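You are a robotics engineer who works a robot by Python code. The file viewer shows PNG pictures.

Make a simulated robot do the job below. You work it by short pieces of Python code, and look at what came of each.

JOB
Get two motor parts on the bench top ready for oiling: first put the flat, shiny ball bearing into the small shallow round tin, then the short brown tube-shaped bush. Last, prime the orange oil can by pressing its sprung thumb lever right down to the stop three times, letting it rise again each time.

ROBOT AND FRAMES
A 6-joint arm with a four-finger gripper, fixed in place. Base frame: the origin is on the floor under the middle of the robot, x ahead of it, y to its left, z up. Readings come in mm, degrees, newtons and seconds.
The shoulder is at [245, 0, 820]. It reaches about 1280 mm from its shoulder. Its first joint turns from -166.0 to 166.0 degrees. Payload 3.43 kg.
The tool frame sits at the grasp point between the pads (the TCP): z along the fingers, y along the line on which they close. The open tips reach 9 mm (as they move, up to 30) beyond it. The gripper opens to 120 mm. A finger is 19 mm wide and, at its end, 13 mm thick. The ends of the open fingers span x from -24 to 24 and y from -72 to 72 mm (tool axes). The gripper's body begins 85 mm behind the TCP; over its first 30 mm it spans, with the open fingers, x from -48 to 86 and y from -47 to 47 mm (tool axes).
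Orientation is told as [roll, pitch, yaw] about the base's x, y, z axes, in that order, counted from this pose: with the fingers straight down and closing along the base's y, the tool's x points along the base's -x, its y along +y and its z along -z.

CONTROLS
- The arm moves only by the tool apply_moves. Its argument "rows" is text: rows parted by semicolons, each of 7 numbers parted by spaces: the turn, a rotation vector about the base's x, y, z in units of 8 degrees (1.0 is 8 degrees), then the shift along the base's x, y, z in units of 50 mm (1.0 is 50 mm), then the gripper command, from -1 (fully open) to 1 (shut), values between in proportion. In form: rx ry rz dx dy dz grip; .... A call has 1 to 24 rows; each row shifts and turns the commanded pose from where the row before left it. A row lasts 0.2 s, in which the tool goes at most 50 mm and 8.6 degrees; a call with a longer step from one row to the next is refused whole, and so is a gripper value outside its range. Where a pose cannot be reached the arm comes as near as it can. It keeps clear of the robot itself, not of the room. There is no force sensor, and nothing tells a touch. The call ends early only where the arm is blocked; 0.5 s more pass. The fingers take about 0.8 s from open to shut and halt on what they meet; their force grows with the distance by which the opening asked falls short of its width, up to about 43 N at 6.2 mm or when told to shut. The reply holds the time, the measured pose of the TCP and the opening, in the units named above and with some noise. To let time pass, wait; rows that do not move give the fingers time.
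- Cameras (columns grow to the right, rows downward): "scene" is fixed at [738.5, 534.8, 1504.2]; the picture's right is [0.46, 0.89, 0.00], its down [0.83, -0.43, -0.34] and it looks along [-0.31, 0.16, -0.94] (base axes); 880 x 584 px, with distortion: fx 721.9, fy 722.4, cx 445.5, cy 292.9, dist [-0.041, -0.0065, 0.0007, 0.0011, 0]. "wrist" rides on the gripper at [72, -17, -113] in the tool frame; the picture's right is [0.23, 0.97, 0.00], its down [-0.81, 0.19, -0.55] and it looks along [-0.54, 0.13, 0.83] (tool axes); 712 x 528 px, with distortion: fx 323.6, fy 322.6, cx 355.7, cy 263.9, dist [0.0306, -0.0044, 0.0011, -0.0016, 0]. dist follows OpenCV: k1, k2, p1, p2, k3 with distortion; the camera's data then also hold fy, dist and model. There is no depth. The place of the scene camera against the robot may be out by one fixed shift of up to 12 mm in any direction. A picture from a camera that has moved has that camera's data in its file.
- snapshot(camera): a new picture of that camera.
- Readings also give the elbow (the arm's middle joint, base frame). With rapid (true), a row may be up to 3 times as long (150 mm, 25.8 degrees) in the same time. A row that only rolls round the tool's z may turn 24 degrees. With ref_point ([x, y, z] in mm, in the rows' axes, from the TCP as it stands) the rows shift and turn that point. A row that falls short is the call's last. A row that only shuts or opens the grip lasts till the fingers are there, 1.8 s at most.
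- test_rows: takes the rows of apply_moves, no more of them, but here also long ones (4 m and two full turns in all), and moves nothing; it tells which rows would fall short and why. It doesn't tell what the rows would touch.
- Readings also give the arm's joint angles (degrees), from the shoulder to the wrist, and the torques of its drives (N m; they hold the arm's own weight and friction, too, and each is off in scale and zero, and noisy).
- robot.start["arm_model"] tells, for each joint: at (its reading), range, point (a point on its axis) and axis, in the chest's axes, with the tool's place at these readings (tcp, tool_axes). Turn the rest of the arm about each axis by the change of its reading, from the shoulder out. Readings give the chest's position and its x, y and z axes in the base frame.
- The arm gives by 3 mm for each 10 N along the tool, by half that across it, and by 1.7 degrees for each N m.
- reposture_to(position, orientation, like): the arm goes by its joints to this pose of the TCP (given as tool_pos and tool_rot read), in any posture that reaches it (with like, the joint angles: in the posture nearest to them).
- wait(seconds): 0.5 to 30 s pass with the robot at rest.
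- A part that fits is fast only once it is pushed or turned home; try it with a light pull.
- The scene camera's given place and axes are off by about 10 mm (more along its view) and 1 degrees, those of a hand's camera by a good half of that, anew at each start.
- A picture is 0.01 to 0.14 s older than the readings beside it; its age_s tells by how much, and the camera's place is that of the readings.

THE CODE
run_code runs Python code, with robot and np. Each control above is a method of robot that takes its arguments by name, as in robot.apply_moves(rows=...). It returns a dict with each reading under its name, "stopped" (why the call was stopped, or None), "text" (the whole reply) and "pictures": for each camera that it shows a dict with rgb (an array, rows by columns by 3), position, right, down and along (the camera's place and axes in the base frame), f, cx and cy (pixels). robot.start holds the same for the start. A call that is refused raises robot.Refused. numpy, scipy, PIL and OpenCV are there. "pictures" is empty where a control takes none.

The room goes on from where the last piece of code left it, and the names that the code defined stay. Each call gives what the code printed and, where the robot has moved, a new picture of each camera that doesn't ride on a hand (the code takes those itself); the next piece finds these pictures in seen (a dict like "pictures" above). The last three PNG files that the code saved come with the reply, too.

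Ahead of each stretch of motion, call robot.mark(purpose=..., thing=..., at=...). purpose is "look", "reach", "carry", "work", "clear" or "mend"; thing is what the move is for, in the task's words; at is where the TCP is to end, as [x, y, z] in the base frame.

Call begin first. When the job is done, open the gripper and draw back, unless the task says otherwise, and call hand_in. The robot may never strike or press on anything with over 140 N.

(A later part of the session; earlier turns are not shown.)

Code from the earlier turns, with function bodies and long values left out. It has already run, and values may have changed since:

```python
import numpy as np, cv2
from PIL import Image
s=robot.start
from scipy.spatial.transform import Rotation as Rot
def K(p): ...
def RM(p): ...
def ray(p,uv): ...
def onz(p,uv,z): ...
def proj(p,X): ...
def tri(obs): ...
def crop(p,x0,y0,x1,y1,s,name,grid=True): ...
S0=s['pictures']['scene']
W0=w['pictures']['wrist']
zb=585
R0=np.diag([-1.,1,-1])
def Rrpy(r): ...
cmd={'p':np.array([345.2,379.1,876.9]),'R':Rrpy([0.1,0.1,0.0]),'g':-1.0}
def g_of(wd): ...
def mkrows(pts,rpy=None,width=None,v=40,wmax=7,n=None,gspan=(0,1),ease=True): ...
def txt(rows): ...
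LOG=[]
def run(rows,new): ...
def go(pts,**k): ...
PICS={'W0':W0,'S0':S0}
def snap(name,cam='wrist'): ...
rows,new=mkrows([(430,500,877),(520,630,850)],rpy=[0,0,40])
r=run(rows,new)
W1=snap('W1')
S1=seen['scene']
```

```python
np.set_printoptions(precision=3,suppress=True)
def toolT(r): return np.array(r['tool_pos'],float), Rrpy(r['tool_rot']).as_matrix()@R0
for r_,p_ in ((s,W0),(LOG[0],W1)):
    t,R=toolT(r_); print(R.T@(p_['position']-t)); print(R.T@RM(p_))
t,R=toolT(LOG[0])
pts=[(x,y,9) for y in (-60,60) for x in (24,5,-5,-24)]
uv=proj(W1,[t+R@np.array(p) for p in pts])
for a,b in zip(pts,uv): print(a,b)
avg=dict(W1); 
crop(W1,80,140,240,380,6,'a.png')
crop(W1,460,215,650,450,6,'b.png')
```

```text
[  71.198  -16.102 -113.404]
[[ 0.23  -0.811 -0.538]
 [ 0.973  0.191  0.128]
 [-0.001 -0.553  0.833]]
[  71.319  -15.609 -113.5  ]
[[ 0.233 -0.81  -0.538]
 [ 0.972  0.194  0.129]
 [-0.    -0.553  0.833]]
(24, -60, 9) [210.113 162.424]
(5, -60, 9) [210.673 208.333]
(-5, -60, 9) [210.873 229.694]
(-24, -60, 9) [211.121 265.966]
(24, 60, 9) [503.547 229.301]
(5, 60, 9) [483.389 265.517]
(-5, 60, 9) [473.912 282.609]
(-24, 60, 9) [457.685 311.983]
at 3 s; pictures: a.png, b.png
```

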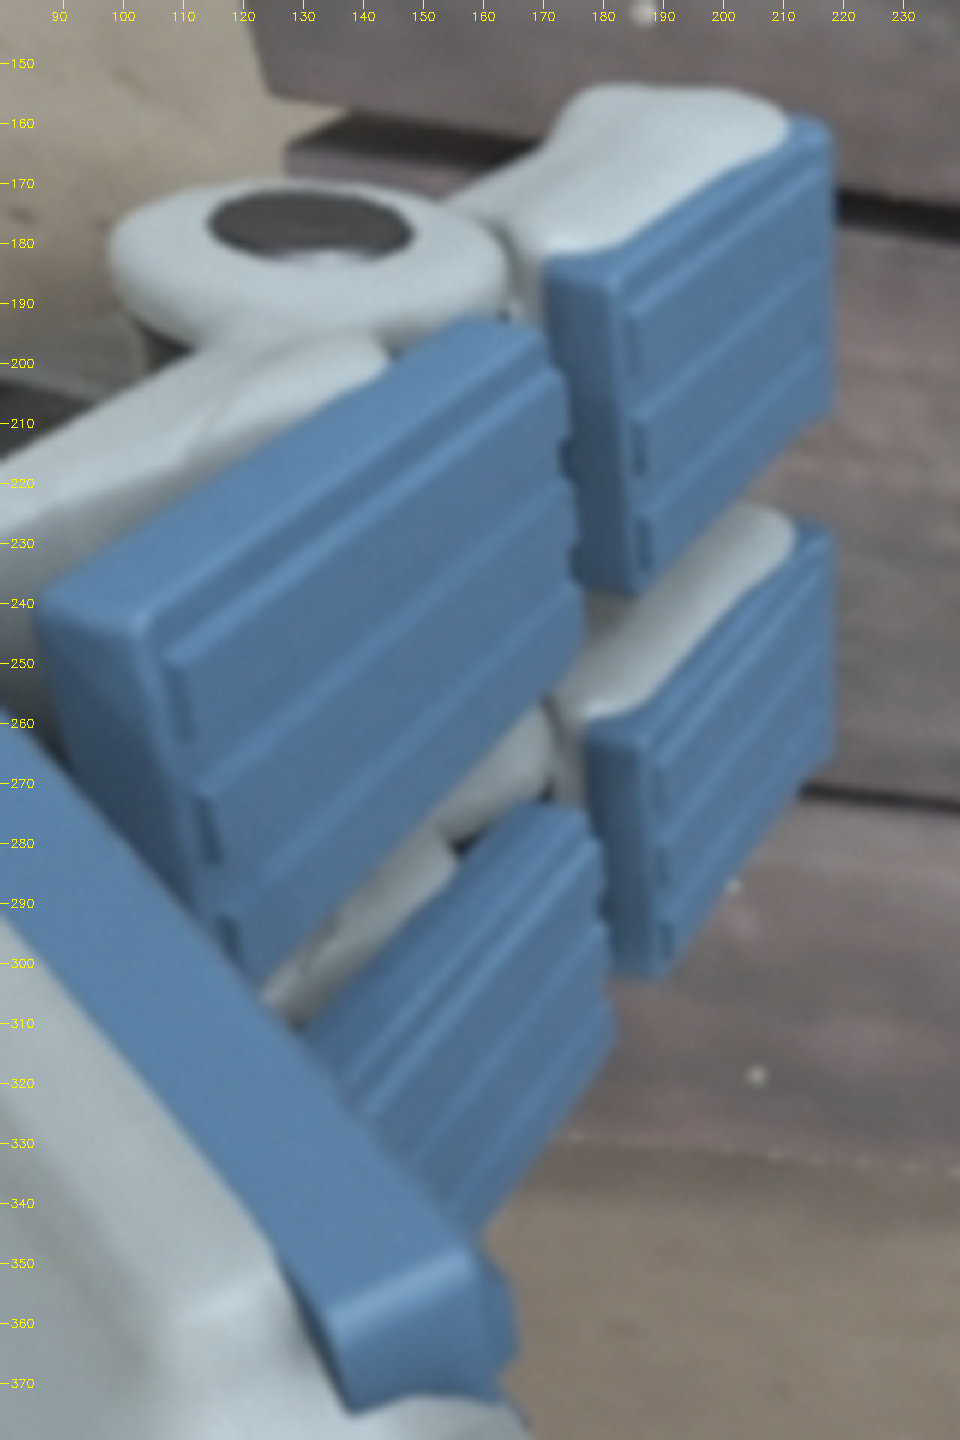

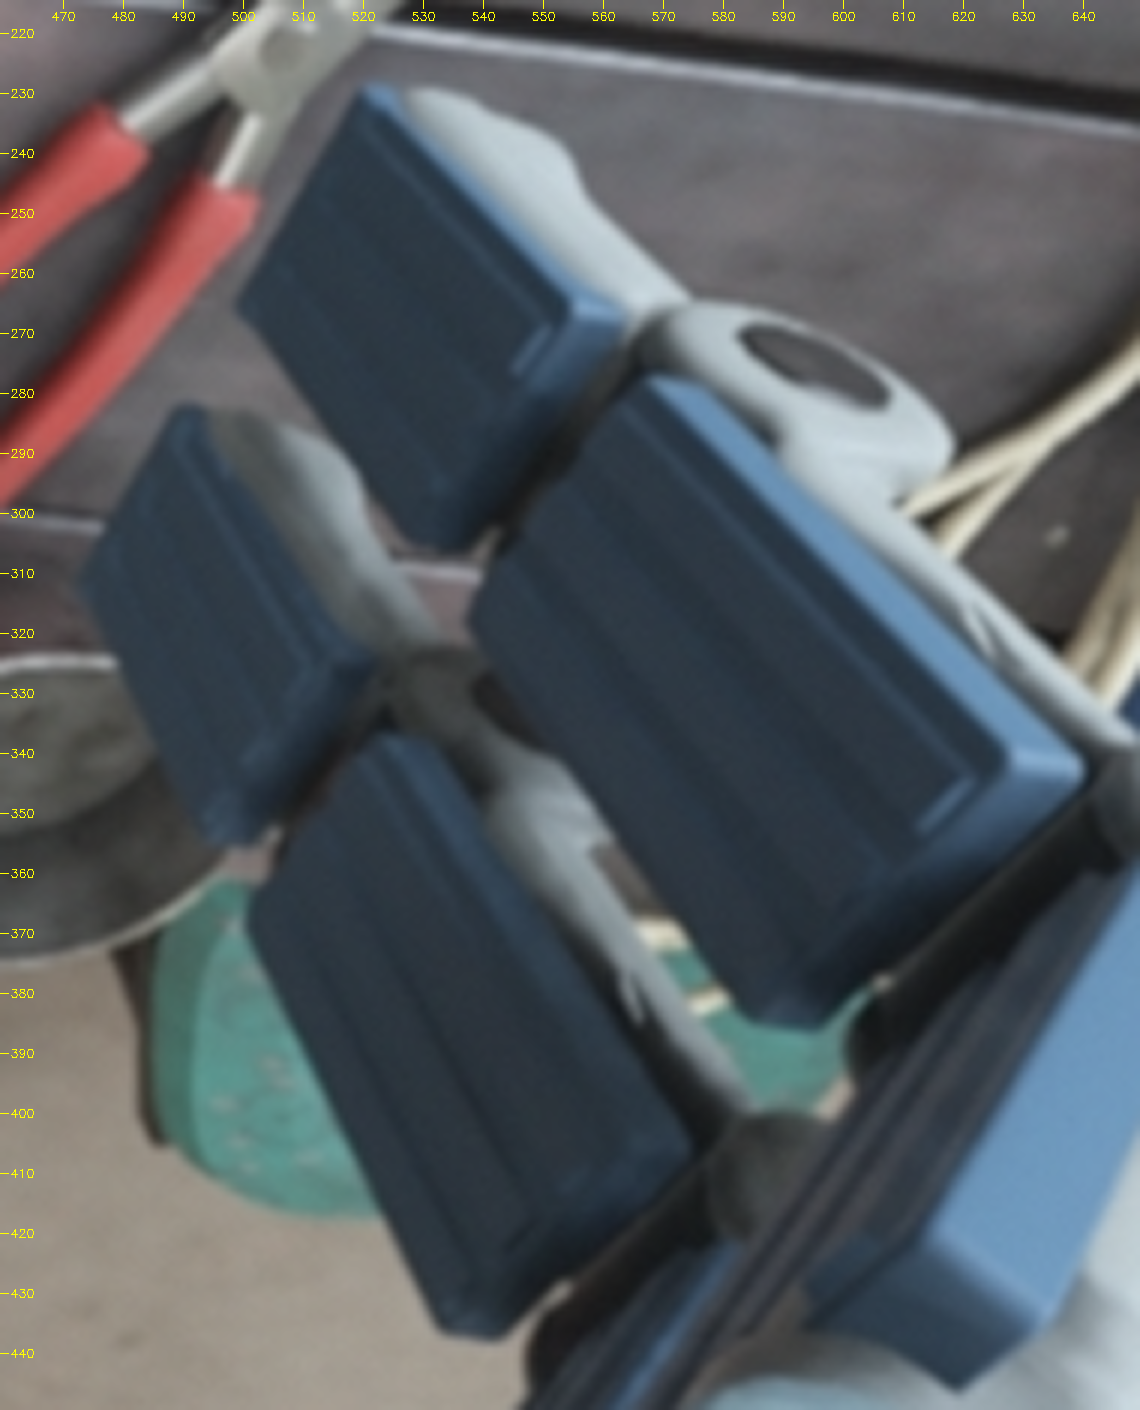

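```python
from scipy.optimize import least_squares
np.set_printoptions(precision=1,suppress=True)
# nominal mount in the tool frame
t,R=toolT(s); t1,R1=toolT(LOG[0])
CM_t=(R.T@(W0['position']-t)+R1.T@(W1['position']-t1))/2
CM_R=Rot.from_matrix([R.T@RM(W0),R1.T@RM(W1)]).mean().as_matrix()
OBS={
'bearing':{'S0':(491.2,377.7),'W1':(374.0,195.3)},
'bush':{'S0':(476.1,464),'W1':(265.2,202.2),'W0':(464.5,358.5)},
'nail1':{'S0':(423.3,534),'W1':(187,141.5)},
'nail2':{'S0':(348,510),'W1':(170.5,30)},
'br1':{'S0':(381,533),'W1':(163.5,86)},
'br2':{'S0':(395.5,538),'W1':(166.5,107.5)},
'lb1':{'S0':(372,388),'W1':(337,33),'W0':(457,265.5)},
'lb2':{'S0':(405.5,282.5),'W1':(504,61),'W0':(571.5,212.5)},
'pivot':{'S0':(528,266.5),'W1':(507,221.5),'W0':(646,270)},
'pltip':{'S0':(505.8,251.5),'W1':(533.5,194),'W0':(657,246.5)},
'hinge':{'S0':(597,406.5),'W1':(338.5,331.5)},
'spout':{'S0':(626.5,309.5),'W1':(437,386.6)},
'knob':{'S0':(355.5,283),'W0':(548.3,205)},
'ph1':{'S0':(600.5,336),'W1':(429.5,288.5)},
'ph2':{'S0':(618.5,312.5),'W1':(454,299)},
}
FING=[((24,-1),(218.5,160)),((5,-1),(218.5,208.5)),((-5,-1),(218.5,227.5)),((-24,-1),(218.5,266)),((24,1),(520,228.5)),((5,1),(498.5,265.5)),((-5,1),(489,282)),((-24,1),(472.5,311.5))]
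ONB=['nail1','nail2']
def mkcam(p,pos,M):
    q=dict(p); q['position']=pos; q['right'],q['down'],q['along']=M.T; return q
def corr(p,x,dz=None):
    if abs(p['f']-721.9)<1:
        return mkcam(p,p['position']+x[6:9],Rot.from_rotvec(x[9:12],degrees=True).as_matrix()@RM(p))
    Rt=RM(p)@CM_R.T; tt=p['position']-Rt@CM_t
    if dz is not None:
        tt=tt+dz[:3]; Rt=Rot.from_rotvec(dz[3:],degrees=True).as_matrix()@Rt
    return mkcam(p,tt+Rt@(CM_t+x[0:3]),Rt@Rot.from_rotvec(x[3:6],degrees=True).as_matrix()@CM_R)
def toolcam(x): return mkcam(W0,CM_t+x[0:3],Rot.from_rotvec(x[3:6],degrees=True).as_matrix()@CM_R)
def BA(verbose=True):
    names=list(OBS); wn=sorted({c for o in OBS.values() for c in o if c[0]=='W'})
    X0=np.array([tri([(PICS[c],uv) for c,uv in OBS[n].items()])[0] for n in names])
    x0=np.r_[np.zeros(15+6*len(wn)),X0.ravel()]; k0=15+6*len(wn)
    def cams(x):
        C={c:corr(PICS[c],x,x[15+6*i:21+6*i]) for i,c in enumerate(wn)}; C['S0']=corr(S0,x); return C
    def f(x,det=False):
        C=cams(x); X=x[k0:].reshape(-1,3); r=[];D={}
        for c in C:
            idx=[i for i,n in enumerate(names) if c in OBS[n]]
            e=proj(C[c],X[idx])-np.array([OBS[names[i]][c] for i in idx]); r+=list(e.ravel()/0.6)
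            for i,ee in zip(idx,e): D[(names[i],c)]=ee
        tc=toolcam(x)
        e=proj(tc,[(a+np.sign(a)*x[14]*(1 if abs(a)>10 else -1),b*(59.75+x[12]),9+x[13]) for (a,b),_ in FING])-np.array([u for _,u in FING]); r+=list(e.ravel()/1.0); D['fing']=e
        r+=list(x[0:3]/4)+list(x[3:6]/0.5)+list(x[6:9]/11)+list(x[9:12]/0.8)+[x[12]/0.7,x[13]/1.0,x[14]/0.5]
        for i in range(len(wn)): r+=list(x[15+6*i:18+6*i]/0.5)+list(x[18+6*i:21+6*i]/0.08)
        zs=np.array([X[names.index(n),2] for n in ONB]); r+=list((zs-zs.mean())/0.7)
        return D if det else np.array(r)
    so=least_squares(f,x0,loss='soft_l1',f_scale=2); x=so.x
    cov=np.linalg.pinv(so.jac.T@so.jac); sd=np.sqrt(np.diag(cov))
    PT={n:x[k0:].reshape(-1,3)[i] for i,n in enumerate(names)}
    if verbose:
        print('cost',so.cost,'wrist',x[:3],np.round(x[3:6],2).tolist(),'scene',x[6:9],np.round(x[9:12],2).tolist(),'fing',x[12:15])
        D=f(x,True)
        for i,n in enumerate(names): print(n,PT[n],'sd',sd[k0:].reshape(-1,3)[i],{c:D[(n,c)].round(1).tolist() for c in OBS[n]})
        print(D['fing'].T)
    return x[:15],cams(x),PT
XC,C,PT=BA()
```

```text
cost 19.10363732941947 wrist [-2.4 -3.9  1.3] [0.07, 0.12, 0.23] scene [-13.4  -4.6   6.3] [0.54, 1.09, -0.65] fing [ 1.2 -0.   0.2]
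bearing [544.7 692.2 610.7] sd [1.6 1.6 4. ] {'S0': [-0.3, 0.4], 'W1': [0.4, 0.2]}
bush [634.  619.1 643.7] sd [1.8 1.4 3. ] {'S0': [-0.3, 0.2], 'W1': [0.1, 0.2], 'W0': [0.1, -0.0]}
nail1 [672.1 528.  599. ] sd [2.2 1.7 3.3] {'S0': [0.3, -0.0], 'W1': [-0.1, -0.2]}
nail2 [604.2 460.1 598.9] sd [1.8 1.9 3.3] {'S0': [0.4, -0.1], 'W1': [-0.1, -0.2]}
br1 [646.9 483.  599.9] sd [2.1 1.9 3.4] {'S0': [-0.2, 0.0], 'W1': [0.0, 0.1]}
br2 [660.4 496.1 600.8] sd [2.1 1.8 3.4] {'S0': [0.0, -0.0], 'W1': [-0.0, -0.0]}
lb1 [485.5 551.  618.4] sd [1.4 1.2 2.6] {'S0': [-1.1, -0.3], 'W1': [-0.1, 0.6], 'W0': [-0.2, -0.2]}
lb2 [379.8 654.8 621.2] sd [1.3 1.2 2.7] {'S0': [0.4, 0.0], 'W1': [0.1, -0.2], 'W0': [-0.1, 0.1]}
pivot [436.7 811.1 613.6] sd [1.4 1.9 3.4] {'S0': [0.3, 2.0], 'W1': [0.4, -0.6], 'W0': [0.5, 0.2]}
pltip [400.7 796.6 614.1] sd [1.3 1.8 3.3] {'S0': [-0.1, 0.0], 'W1': [0.2, 0.2], 'W0': [-0.2, -0.0]}
hinge [649.  764.8 704.9] sd [1.9 1.9 3. ] {'S0': [0.0, -0.1], 'W1': [-0.1, -0.0]}
spout [578.9 834.2 764.6] sd [1.5 2.4 2.7] {'S0': [-0.0, 0.2], 'W1': [0.2, 0.0]}
knob [365.8 592.5 662.4] sd [1.2 1.2 2.4] {'S0': [0.1, -0.2], 'W0': [-0.2, 0.0]}
ph1 [562.2 848.1 608.3] sd [1.8 2.4 4. ] {'S0': [0.2, -0.7], 'W1': [-0.7, -0.2]}
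ph2 [544.8 888.7 604. ] sd [1.9 2.7 4.2] {'S0': [0.1, -0.8], 'W1': [-0.8, -0.1]}
[[-0.   0.1  0.1  0.1  0.4  0.1 -0.1 -1.1]
 [-0.  -1.   1.1  0.1 -0.8 -0.3  0.1  1. ]]
at 3 s; pictures: none, as the robot has not moved
```

```python
def circ(c,r,n=90):
    a=np.linspace(0,2*np.pi,n); return np.array([c[0]+r*np.cos(a),c[1]+r*np.sin(a),np.full(n,c[2])]).T
def over(p,box,s,curves,name,pts=()):
    im=crop(p,*box,s,name)
    cols=[(0,255,0),(255,0,255),(0,255,255),(255,0,0),(255,255,255)]
    for i,cv in enumerate(curves):
        uv=(proj(p,cv)-np.array(box[:2])+.5)*s
        cv2.polylines(im,[(uv*16).astype(np.int32)],False,cols[i%5],1,cv2.LINE_AA,4)
    for q in pts:
        u=(proj(p,q)[0]-np.array(box[:2])+.5)*s; cv2.drawMarker(im,(int(u[0]),int(u[1])),(0,255,0),0,10,1)
    Image.fromarray(im).save(name); return im
def fitcirc(obs,x0,fixz=None,fixr=None):
    def f(x):
        z=x[2] if fixz is None else fixz; rr=x[3] if fixr is None else fixr; r=[]
        for p,uvs in obs:
            for uv in uvs:
                q=onz(p,uv,z); r.append(np.hypot(q[0]-x[0],q[1]-x[1])-rr)
        return np.r_[r,1e-4*(x[2]-x0[2]),1e-4*(x[3]-x0[3])]
    so=least_squares(f,x0); return so.x,np.sqrt(np.mean(so.fun**2))
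def z2p(x0,y0,s,L): return [(x0+a/s-.5,y0+b/s-.5) for a,b in L]
rimS=z2p(530,240,5,[(538,265),(555,195),(620,128),(725,101),(830,127),(915,207),(946,310),(925,392),(860,462),(760,486),(665,460),(580,385)])
rimW=z2p(230,160,5,[(987,975),(1015,910),(1095,848),(1200,825),(1000,1020),(1060,1063),(1140,1079),(1230,1068),(1300,1035)])
print('rim',fitcirc([(C['S0'],rimS),(C['W1'],rimW)],[570,950,640,50]))
flS=z2p(530,240,5,[(560,210),(620,175),(690,165),(770,183),(840,235),(878,305),(882,380),(855,445)])
print('floor',fitcirc([(C['S0'],flS)],[570,950,600,50],fixz=601))
bS=z2p(340,220,6,[(816,950),(1003,950),(910,862),(910,1042)]); bW=z2p(230,160,5,[(634,180),(811,180),(724,95),(720,264)])
print('bearing',fitcirc([(C['S0'],bS),(C['W1'],bW)],[545,692,611,20]))
uS=z2p(280,230,4,[(720,938),(853,938),(786,870),(786,1006)]); uW=z2p(230,160,5,[(84,195),(185,122),(195,300),(272,225)])
print('bush',fitcirc([(C['S0'],uS),(C['W1'],uW)],[634,619,644,20]))
```

```text
rim (array([571.5, 953.9, 640.2,  53.1]), np.float64(0.499820475008986))
floor (array([570. , 955.8, 600. ,  49.4]), np.float64(0.294484726684553))
bearing (array([545. , 692.1, 611.9,  20. ]), np.float64(0.18895588578288663))
bush (array([633.8, 619.2, 643.5,  19.7]), np.float64(0.36657238924335495))
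at 3 s; pictures: none, as the robot has not moved
```

```python
print('bulb',tri([(C['S0'],(339,319)),(C['W0'],(503,268))]))
ZB=599.5
u40=np.array([np.cos(np.radians(40)),np.sin(np.radians(40)),0])
tb=np.array([545,692.1,0])-14.5*u40
robot.mark(purpose='reach',thing='ball bearing',at=[round(tb[0]),round(tb[1]),629])
r=go([(530,672,800),(tb[0],tb[1],700)],rpy=[0,0,40],width=58)
W2=snap('W2')
```

```text
bulb (array([422.1, 549.8, 715.7]), [2.479504748832483, 2.4795047488325648])
t 4.9 pos [530.7, 680.2, 699.7] rot [0.2, 0.1, 40.1] w 57.7 stop None err [-3.2 -2.6 -0.3]
at 5 s; pictures: scene, W2.png
```

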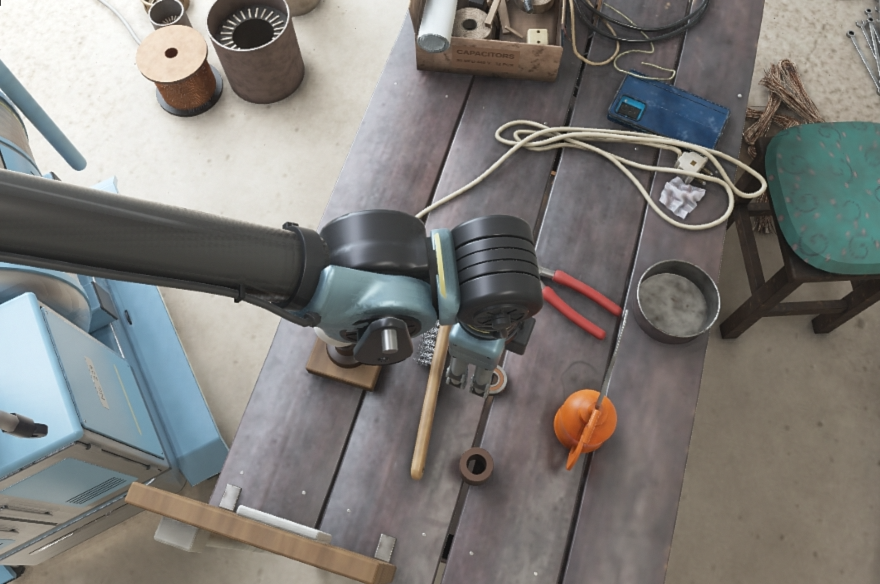

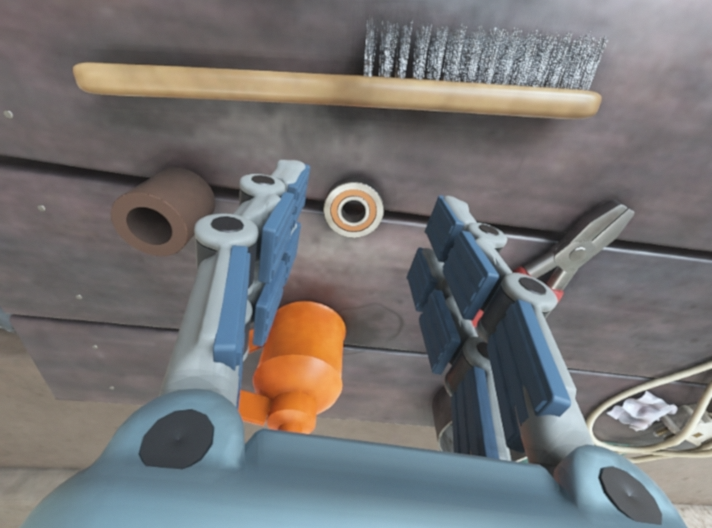

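```python
C['W2']=corr(W2,XC)
print(robot.snapshot(camera='wrist')['text'])
over(C['W2'],(230,140,520,330),5,[circ((545,692.1,611.9),20)],'a.png')
over(C['W2'],(0,90,240,330),5,[circ((633.8,619.2,643.5),19.7),circ((633.8,619.2,599.5),19.7)],'b.png',pts=[PT['nail1']])
crop(W2,500,180,712,460,4,'c.png')
```

```text
taken
at 5 s; pictures: a.png, b.png, c.png
```

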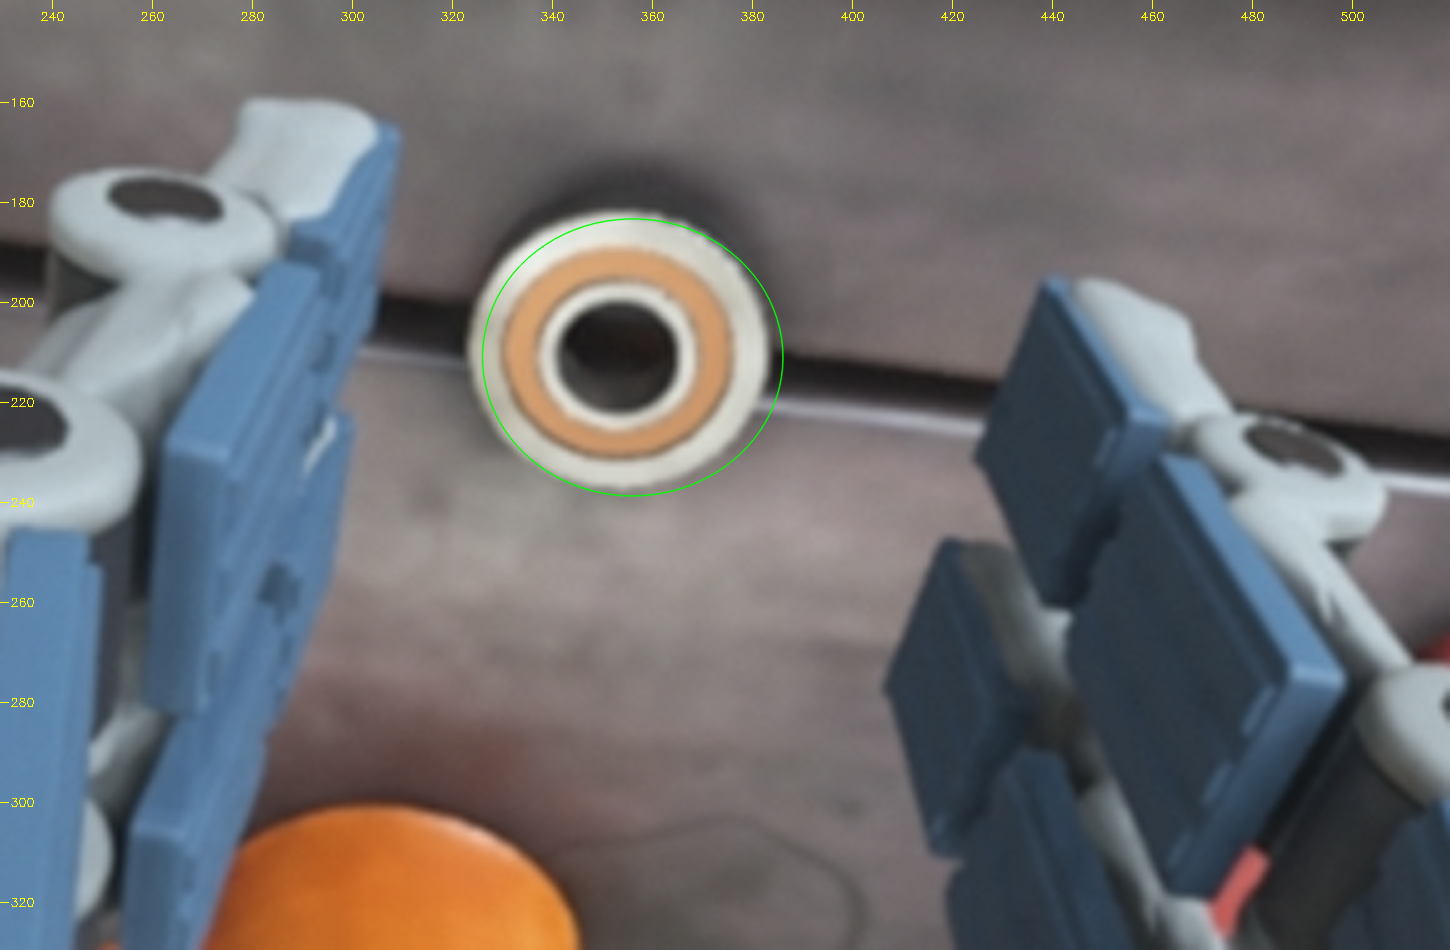

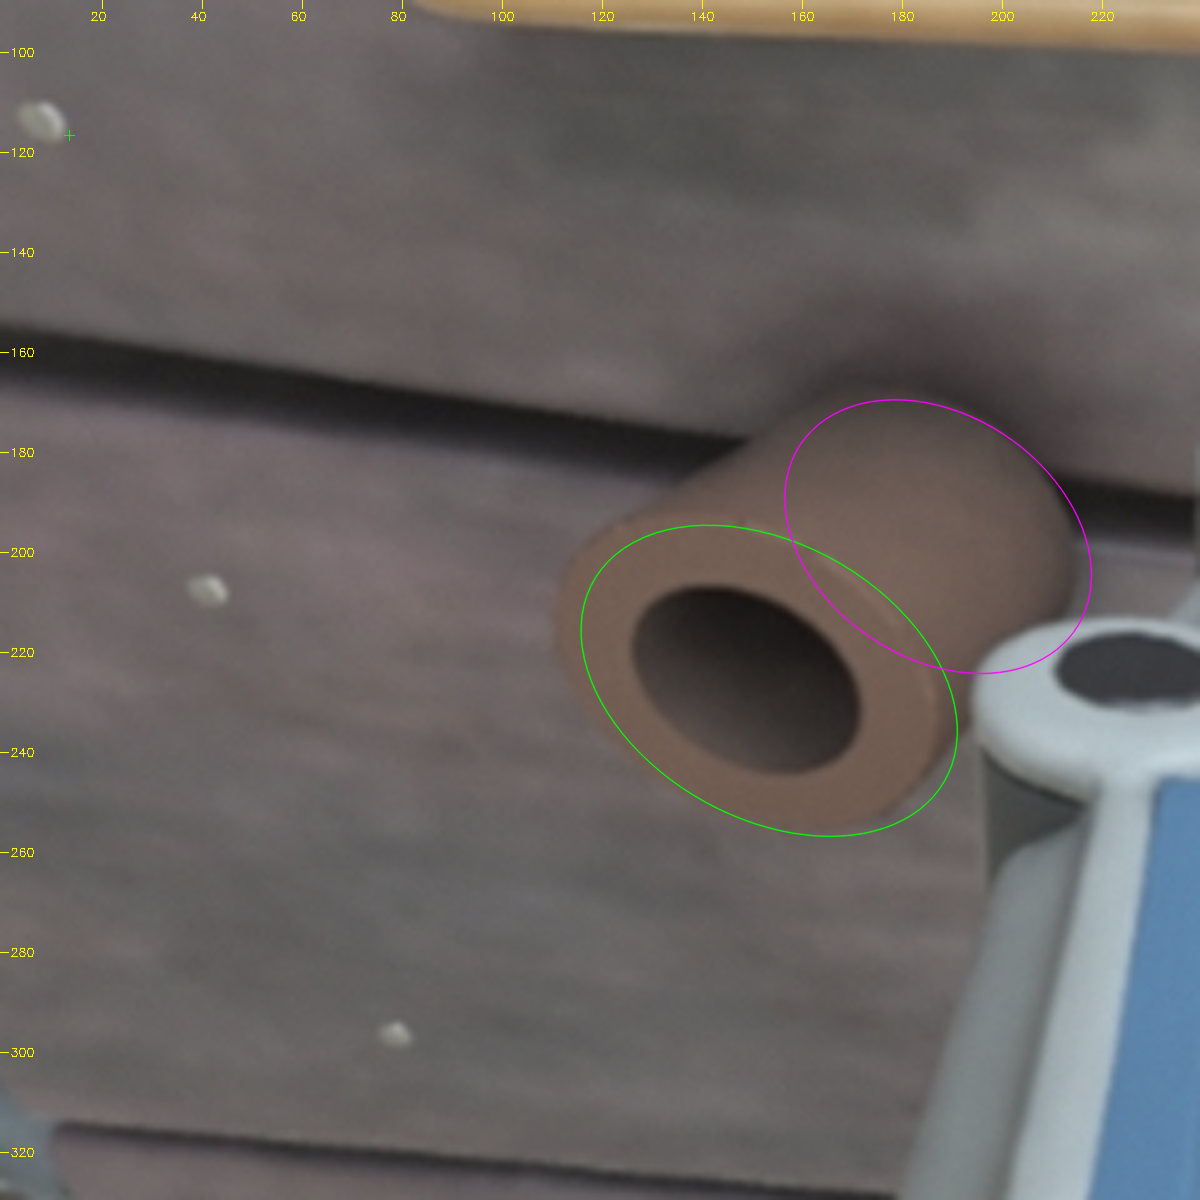

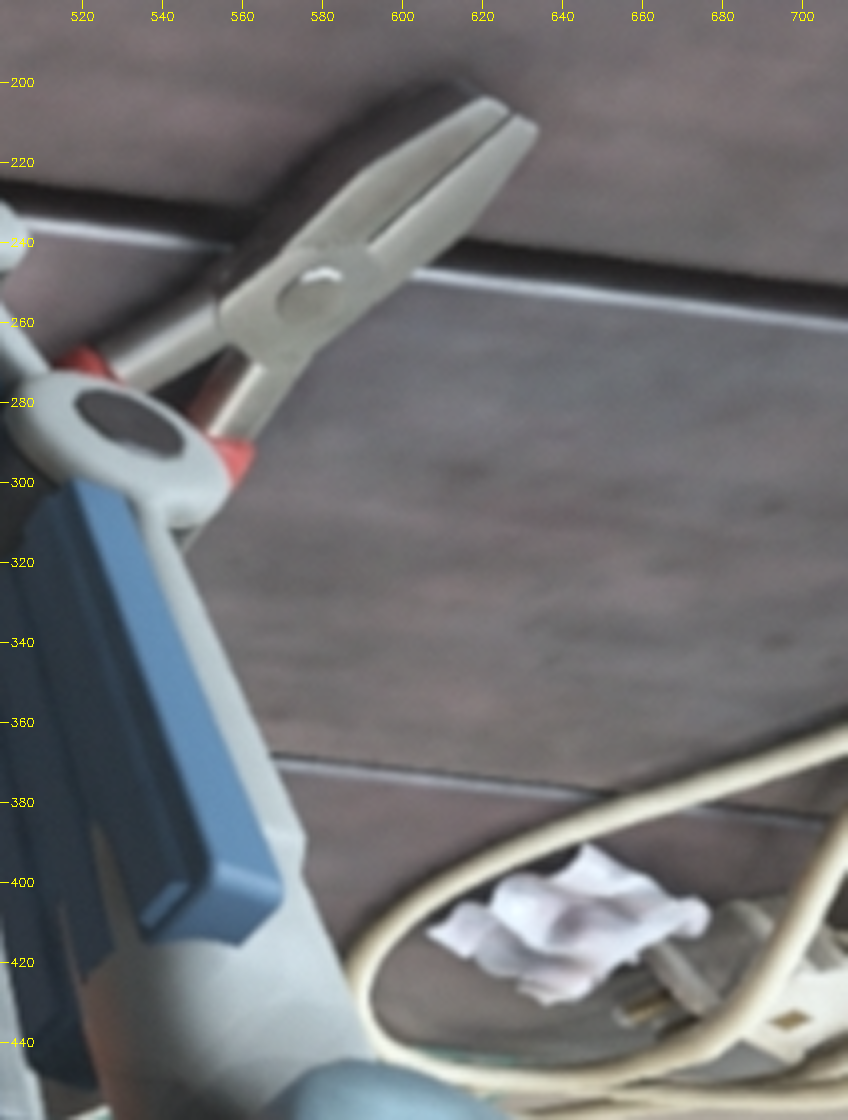

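```python
OBS['bearing']['W2']=(352.9,210.3); OBS['bush']['W2']=(148.8,225.3); OBS['nail1']['W2']=(8,113.7)
OBS['pltip']['W2']=(627.5,207.5); OBS['pivot']={'W1':(507,221.5),'W0':(646,270),'W2':(577,252.5)}
XC,C,PT=BA()
for i in range(3):
    p=robot.snapshot(camera='wrist')['pictures']['wrist']; Rt=RM(p)@CM_R.T; print('tool',p['position']-Rt@CM_t)
Rt=RM(W2)@CM_R.T; print('tool W2',W2['position']-Rt@CM_t)
tc=toolcam(XC)
def onx(p,uv,x):
    o,d=ray(p,uv); return o+d*(x-o[0])/d[0]
def fingfit(F):
    def f(x): return (proj(tc,[(a,b*x[0]+x[2],x[1]) for (a,b),_ in F])-np.array([u for _,u in F])).ravel()
    so=least_squares(f,[30,25,0]); return so.x,so.fun
F2=[((24,-1),(309.5,164.5)),((5,-1),(304.5,205)),((-5,-1),(300,222.5)),((24,1),(439,195)),((5,1),(424,231)),((-5,1),(418.5,247)),((-24,1),(406.5,277))]
print(fingfit(F2)); print(fingfit(FING))
for n,uv in [('L distal jt',(262.5,179.5)),('L mid jt',(228,223.5)),('R distal jt',(488.5,229.5)),('R mid jt',(532,285.5)),('L tip outer',(278.5,160)),('L distal jt outer',(239,183)),('L mid jt outer',(194.5,230)),('R distal outer',(507,239)),('R mid outer',(557,299))]:
    print(n,onx(tc,uv,24.5))
for n,uv in [('open L distal jt',(131,177)),('open L mid jt',(20,236)),('open R distal',(595,275.5)),('open R mid',(688,357))]:
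    print(n,onx(tc,uv,24.5))
```

```text
cost 19.481654080357856 wrist [-2.3 -3.2  1.3] [0.26, 0.1, 0.35] scene [-15.6  -8.2   5.2] [0.66, 0.98, -0.83] fing [ 1.2 -0.   0.2]
bearing [545.4 690.1 612.2] sd [1.  1.2 2.9] {'S0': [-0.5, 0.6], 'W1': [0.1, 0.1], 'W2': [0.3, 0.1]}
bush [633.9 617.1 644.8] sd [1.2 0.9 2. ] {'S0': [-0.4, 0.2], 'W1': [-0.0, -0.2], 'W0': [0.1, 0.2], 'W2': [0.1, 0.2]}
nail1 [671.7 526.3 600.7] sd [1.4 1.2 2.2] {'S0': [0.2, -0.1], 'W1': [-0.1, -0.4], 'W2': [0.0, 0.1]}
nail2 [604.  458.9 600.6] sd [1.3 1.3 2.3] {'S0': [0.4, -0.1], 'W1': [-0.1, -0.2]}
br1 [646.7 481.7 601.7] sd [1.4 1.3 2.8] {'S0': [-0.2, 0.0], 'W1': [0.0, 0.1]}
br2 [660.1 494.7 602.6] sd [1.5 1.3 2.8] {'S0': [0.1, -0.0], 'W1': [-0.0, -0.0]}
lb1 [485.9 550.  618.9] sd [0.9 0.9 2.2] {'S0': [-1.0, -0.2], 'W1': [-0.0, 0.5], 'W0': [-0.1, -0.1]}
lb2 [380.6 653.9 621.1] sd [0.9 1.  2.2] {'S0': [0.5, 0.2], 'W1': [0.1, -0.3], 'W0': [0.0, 0.1]}
pivot [438.4 810.8 613. ] sd [0.9 1.9 2.5] {'W1': [0.4, 0.0], 'W0': [0.8, 0.6], 'W2': [-0.5, -0.5]}
pltip [402.  796.  612.7] sd [0.9 1.3 2.1] {'S0': [0.4, 0.6], 'W1': [-0.0, 0.2], 'W0': [-0.5, -0.2], 'W2': [0.4, -0.0]}
hinge [649.3 762.7 705.8] sd [1.3 1.5 2.4] {'S0': [0.1, -0.2], 'W1': [-0.2, -0.1]}
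spout [579.4 832.  765. ] sd [1.1 1.9 2.2] {'S0': [-0.0, 0.2], 'W1': [0.1, 0.0]}
knob [366.4 591.6 662.7] sd [0.9 1.  2.1] {'S0': [0.1, -0.2], 'W0': [-0.1, 0.0]}
ph1 [563.2 846.2 608.7] sd [1.2 2.1 3.3] {'S0': [0.1, -0.5], 'W1': [-0.5, -0.2]}
ph2 [546.  886.9 604.1] sd [1.2 2.4 3.5] {'S0': [0.1, -0.6], 'W1': [-0.5, -0.1]}
[[-0.2  0.1  0.2  0.2  0.3  0.1 -0.1 -1. ]
 [ 0.1 -0.9  1.1  0.  -1.  -0.3  0.1  1. ]]
tool [531.4 679.1 698.8]
tool [531.4 679.1 698.8]
tool [531.4 679.1 698.8]
tool W2 [531.4 679.1 698.8]
(array([29.7, 28.8,  0.1]), array([ 0.1,  0. , -0.9, -0.5,  0.7,  0.9,  0. , -0.8,  0.8, -0.6, -0.5,
        0.5, -0.2,  0.2]))
(array([61. ,  9.1,  0. ]), array([-0.2,  0.4,  0. , -1.4,  0.1,  1.3,  0.1, -0.4,  0.3, -0.6,  0.5,
       -0.6, -0.1,  0.3, -0.7,  0.7]))
L distal jt [ 24.5 -42.6  -1. ]
L mid jt [ 24.5 -43.1 -35.8]
R distal jt [24.5 42.9 -1.3]
R mid jt [ 24.5  43.6 -36.4]
L tip outer [ 24.5 -42.   23.7]
L distal jt outer [ 24.5 -48.4  -8.4]
L mid jt outer [ 24.5 -48.9 -42. ]
R distal outer [24.5 48.3 -6.6]
R mid outer [ 24.5  48.9 -41. ]
open L distal jt [ 24.5 -74.5 -20.8]
open L mid jt [ 24.5 -74.9 -56.1]
open R distal [ 24.5  74.1 -21.5]
open R mid [ 24.5  75.9 -55.8]
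at 5 s; pictures: none, as the robot has not moved
```

```python
def sync(p=None):
    # start the next move from the measured place
    r=LOG[-1]; q=np.array(r['tool_pos'],float)
    if p is not None:
        Rt=RM(p)@CM_R.T; q=(q+p['position']-Rt@CM_t)/2
    cmd['p']=q; return q
sync(W2)
B=PT['bearing'].copy(); tb=B-17*u40
robot.mark(purpose='reach',thing='ball bearing',at=[round(tb[0]),round(tb[1]),634])
r=go([(tb[0],tb[1],634)],width=52,v=22)
W3=snap('W3'); C['W3']=corr(W3,XC)
over(C['W3'],(270,160,490,340),6,[circ(B,20)],'a.png')
Rt=RM(W3)@CM_R.T; print('tool W3',W3['position']-Rt@CM_t)
```

```text
t 6.4 pos [532.0, 680.7, 635.8] rot [0.0, 0.0, 40.1] w 52.1 stop None err [-0.4  1.5  1.8]
tool W3 [533.3 678.5 634.1]
at 6 s; pictures: scene, W3.png, a.png
```

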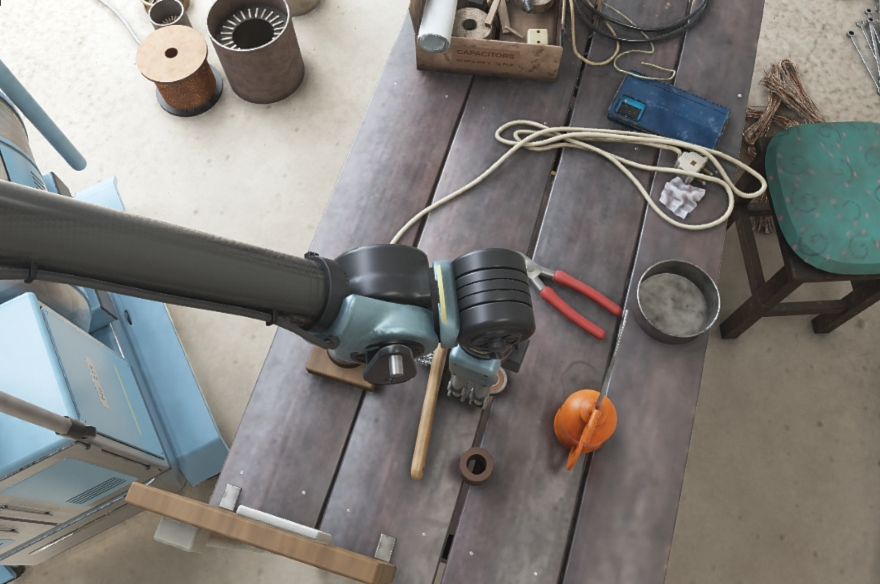

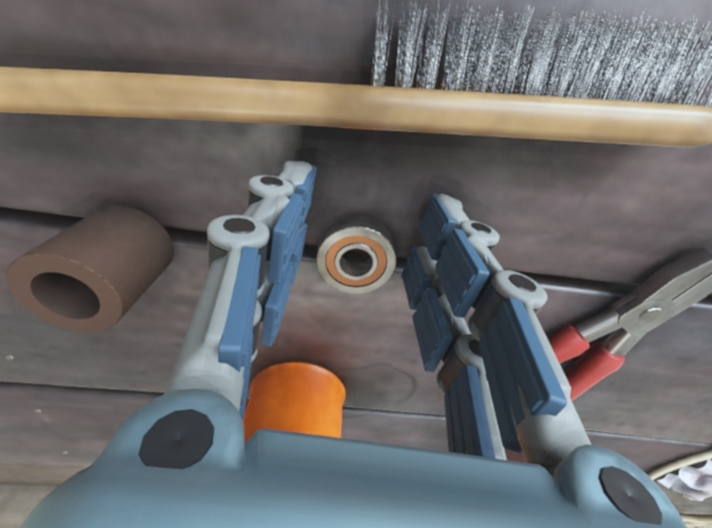

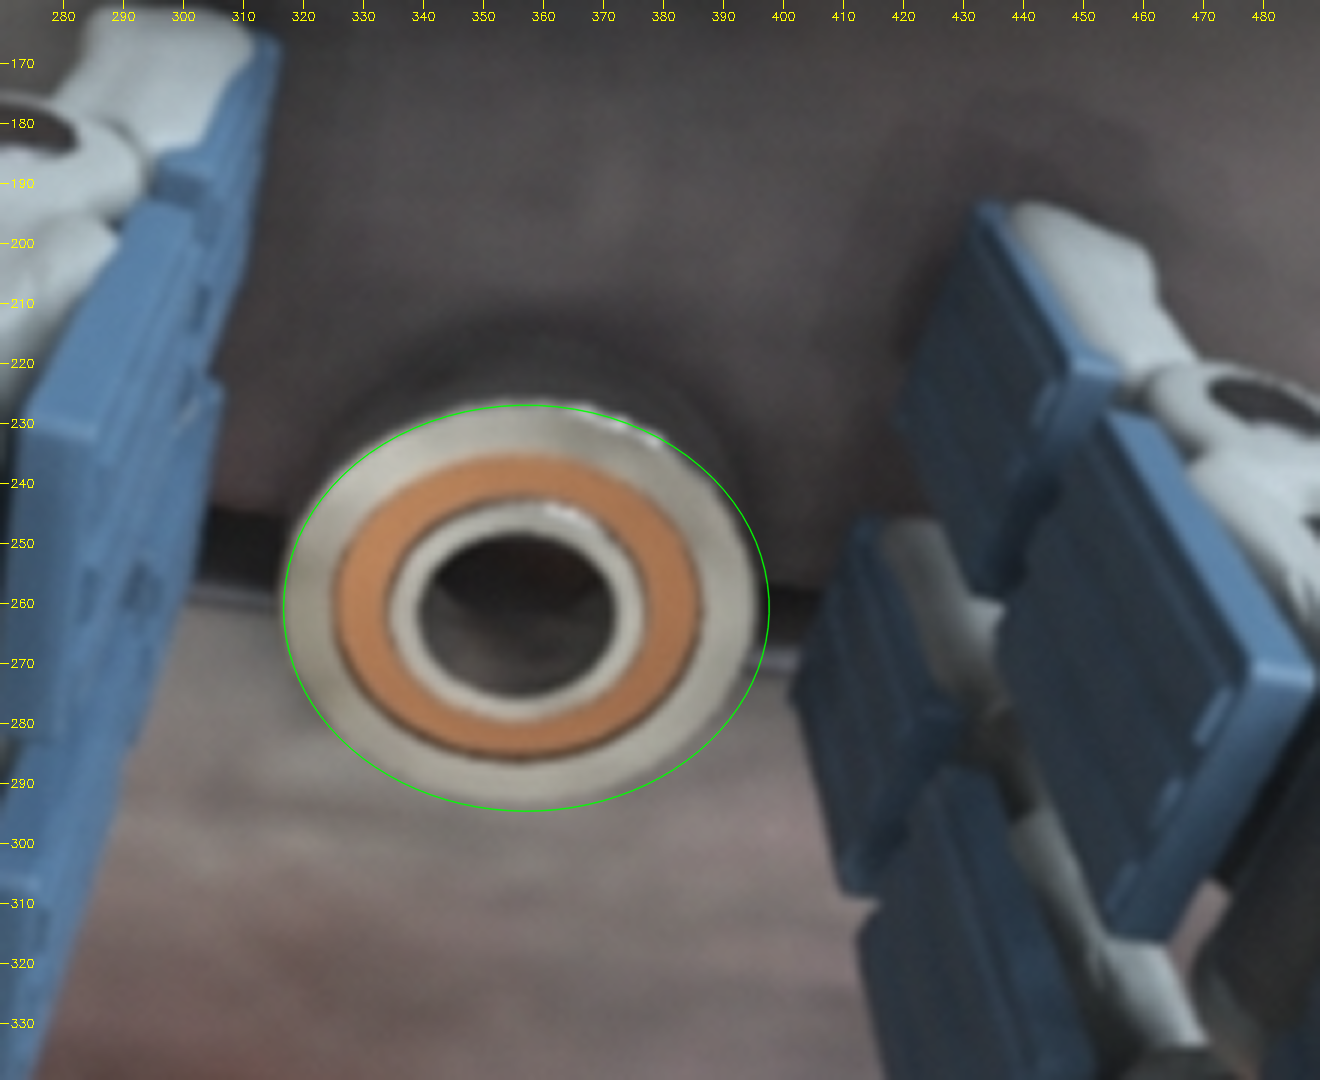

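```python
OBS['bearing']['W3']=(355.6,262.0)
XC,C,PT=BA(False); tc=toolcam(XC); print(PT['bearing'],PT['nail1'],PT['bush'],XC)
b3=z2p(270,160,6,[(277,605),(757,605),(520,399),(518,806)])
def fit_tool_circle(uvs,r=None,z=None,x0=(-17,0,22,20)):
    return fitcirc([(tc,uvs)],list(x0),fixz=z,fixr=r)
print(fit_tool_circle(b3,r=20))
b2=z2p(230,140,5,[(467,350),(770,352),(620,209),(617,488)])
print(fitcirc([(C['S0'],bS),(C['W1'],bW),(C['W2'],b2),(C['W3'],b3)],[545,692,611,20]))
```

```text
[545.8 689.8 611.5] [672.  525.8 600.7] [634.2 616.8 644.6] [ -2.3  -3.    1.2   0.3   0.1   0.4 -15.8  -7.7   5.9   0.6   0.9  -0.9
   1.2  -0.    0.2]
(array([-17. ,   0.4,  22.8,  20. ]), np.float64(0.10573555880764632))
(array([545.9, 690.2, 611.6,  20. ]), np.float64(0.2514553481207998))
at 6 s; pictures: none, as the robot has not moved
```

```python
sync(W3)
g=g_of(31)
new=dict(cmd); new['p']=cmd['p']+np.array([0,0,-1.5]); new['g']=g
r=run([[0,0,0,0,0,-1.5/50,g_of(46)],[0,0,0,0,0,0,g_of(39)],[0,0,0,0,0,0,g]],new)
W4=snap('W4'); C['W4']=corr(W4,XC)
over(tc|{'rgb':W4['rgb']},(270,160,490,340),6,[circ((-17,0,21.3),20)],'a.png')
```

```text
t 7.3 pos [533.6, 680.3, 634.2] rot [0.0, 0.0, 40.1] w 40.2 stop None err [1.  0.7 0.7]
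at 7 s; pictures: scene, W4.png, a.png
```

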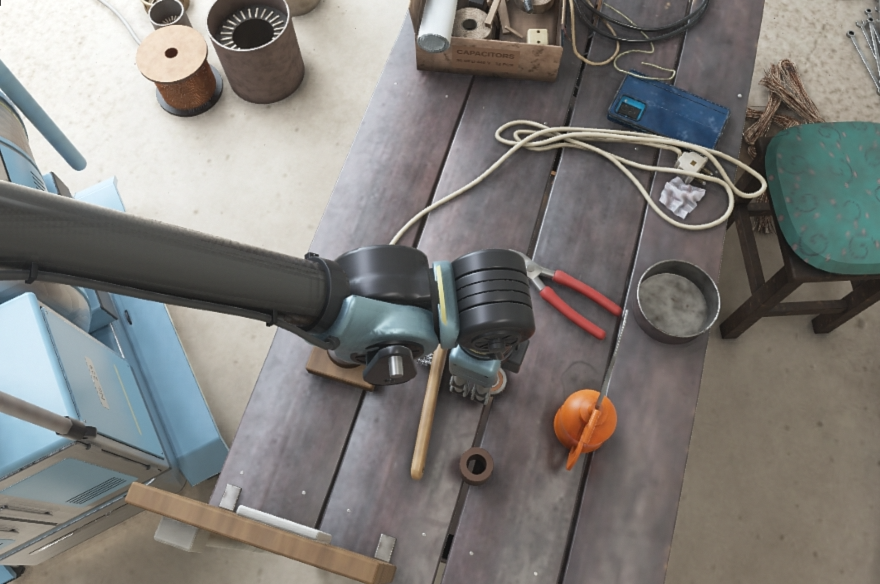

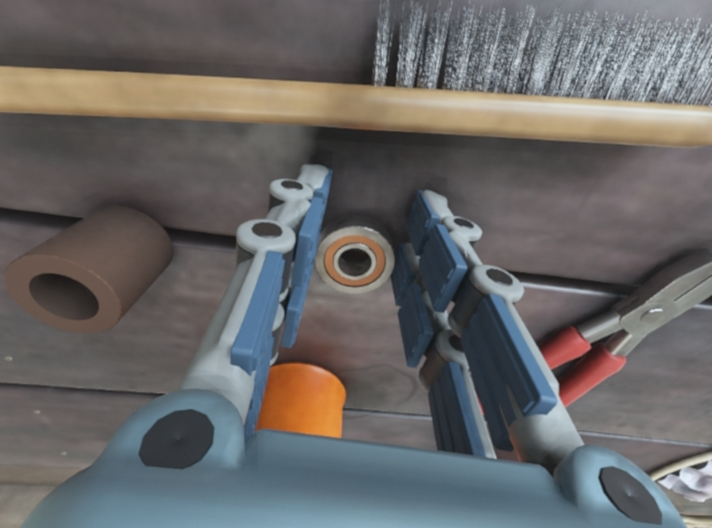

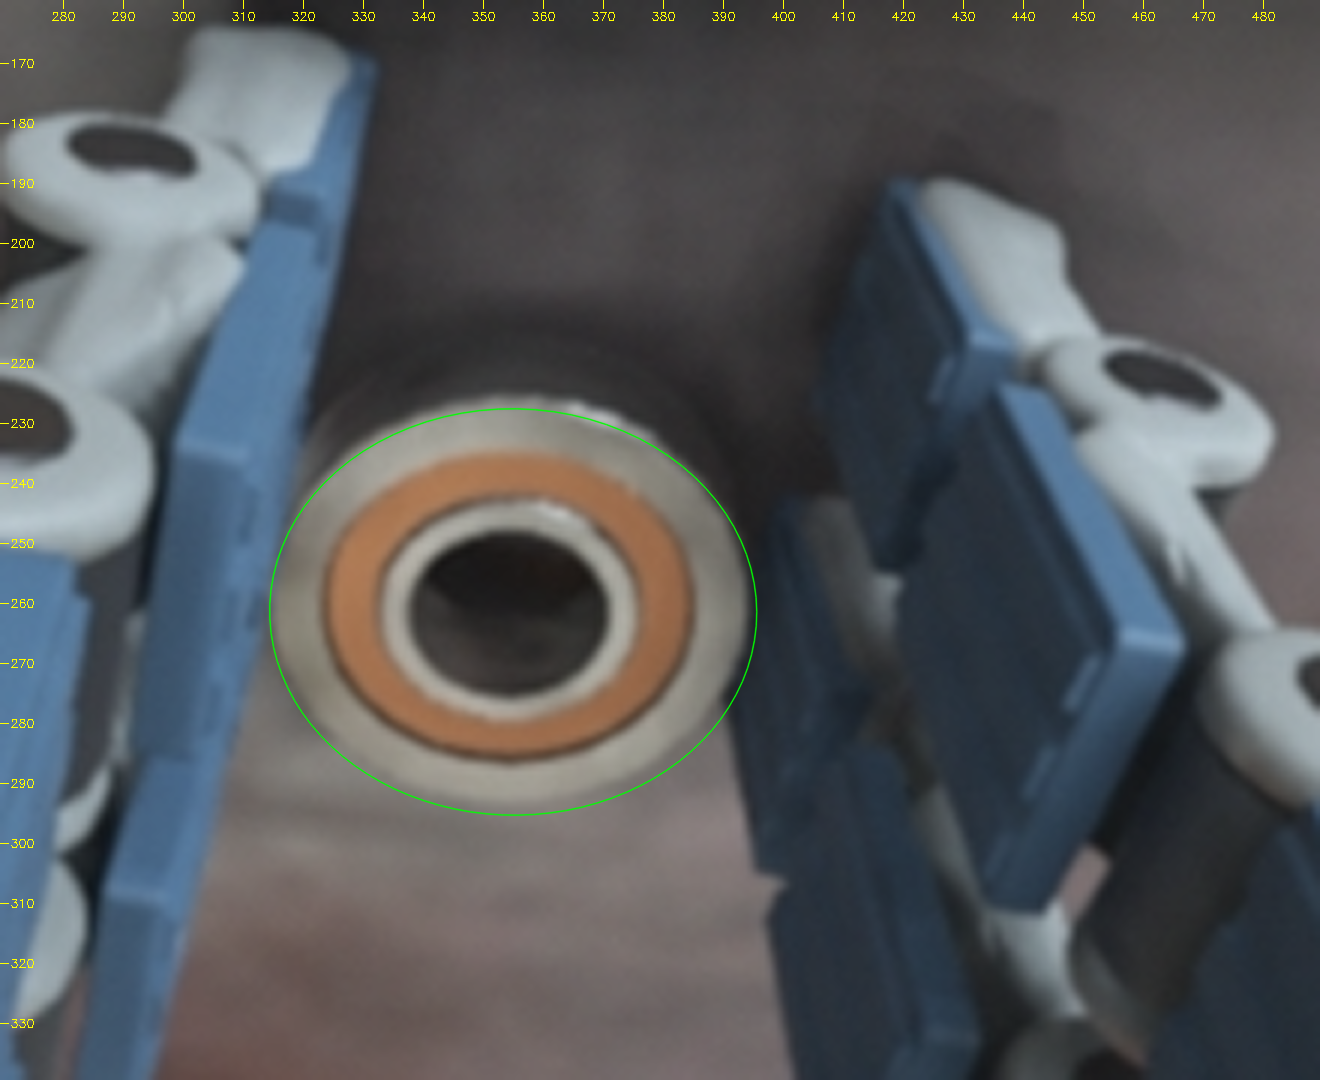

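```python
sync(W4)
print('tool',cmd['p'])
Zgrip=cmd['p'][2]
robot.mark(purpose='carry',thing='ball bearing',at=[572,953,635])
rows,new=mkrows([(532,682,760),(520,770,850),(560,935,840),(571.5,953,770),(571.5,953,715)],rpy=[0,0,28],v=40)
print(len(rows),robot.test_rows(rows=txt(rows))['text'])
r=run(rows,new)
W5=snap('W5'); C['W5']=corr(W5,XC)
over(C['W5'],(230,100,500,350),5,[circ((571.5,952,641),53.1),circ((571.5,952,601.5),50)],'a.png')
```

```text
tool [533.6 679.7 634.3]
16 every row is in reach
t 11.0 pos [572.2, 954.0, 715.0] rot [0.2, 0.0, 28.0] w 40.2 stop None err [0.7 1.  0. ]
at 11 s; pictures: scene, W5.png, a.png
```

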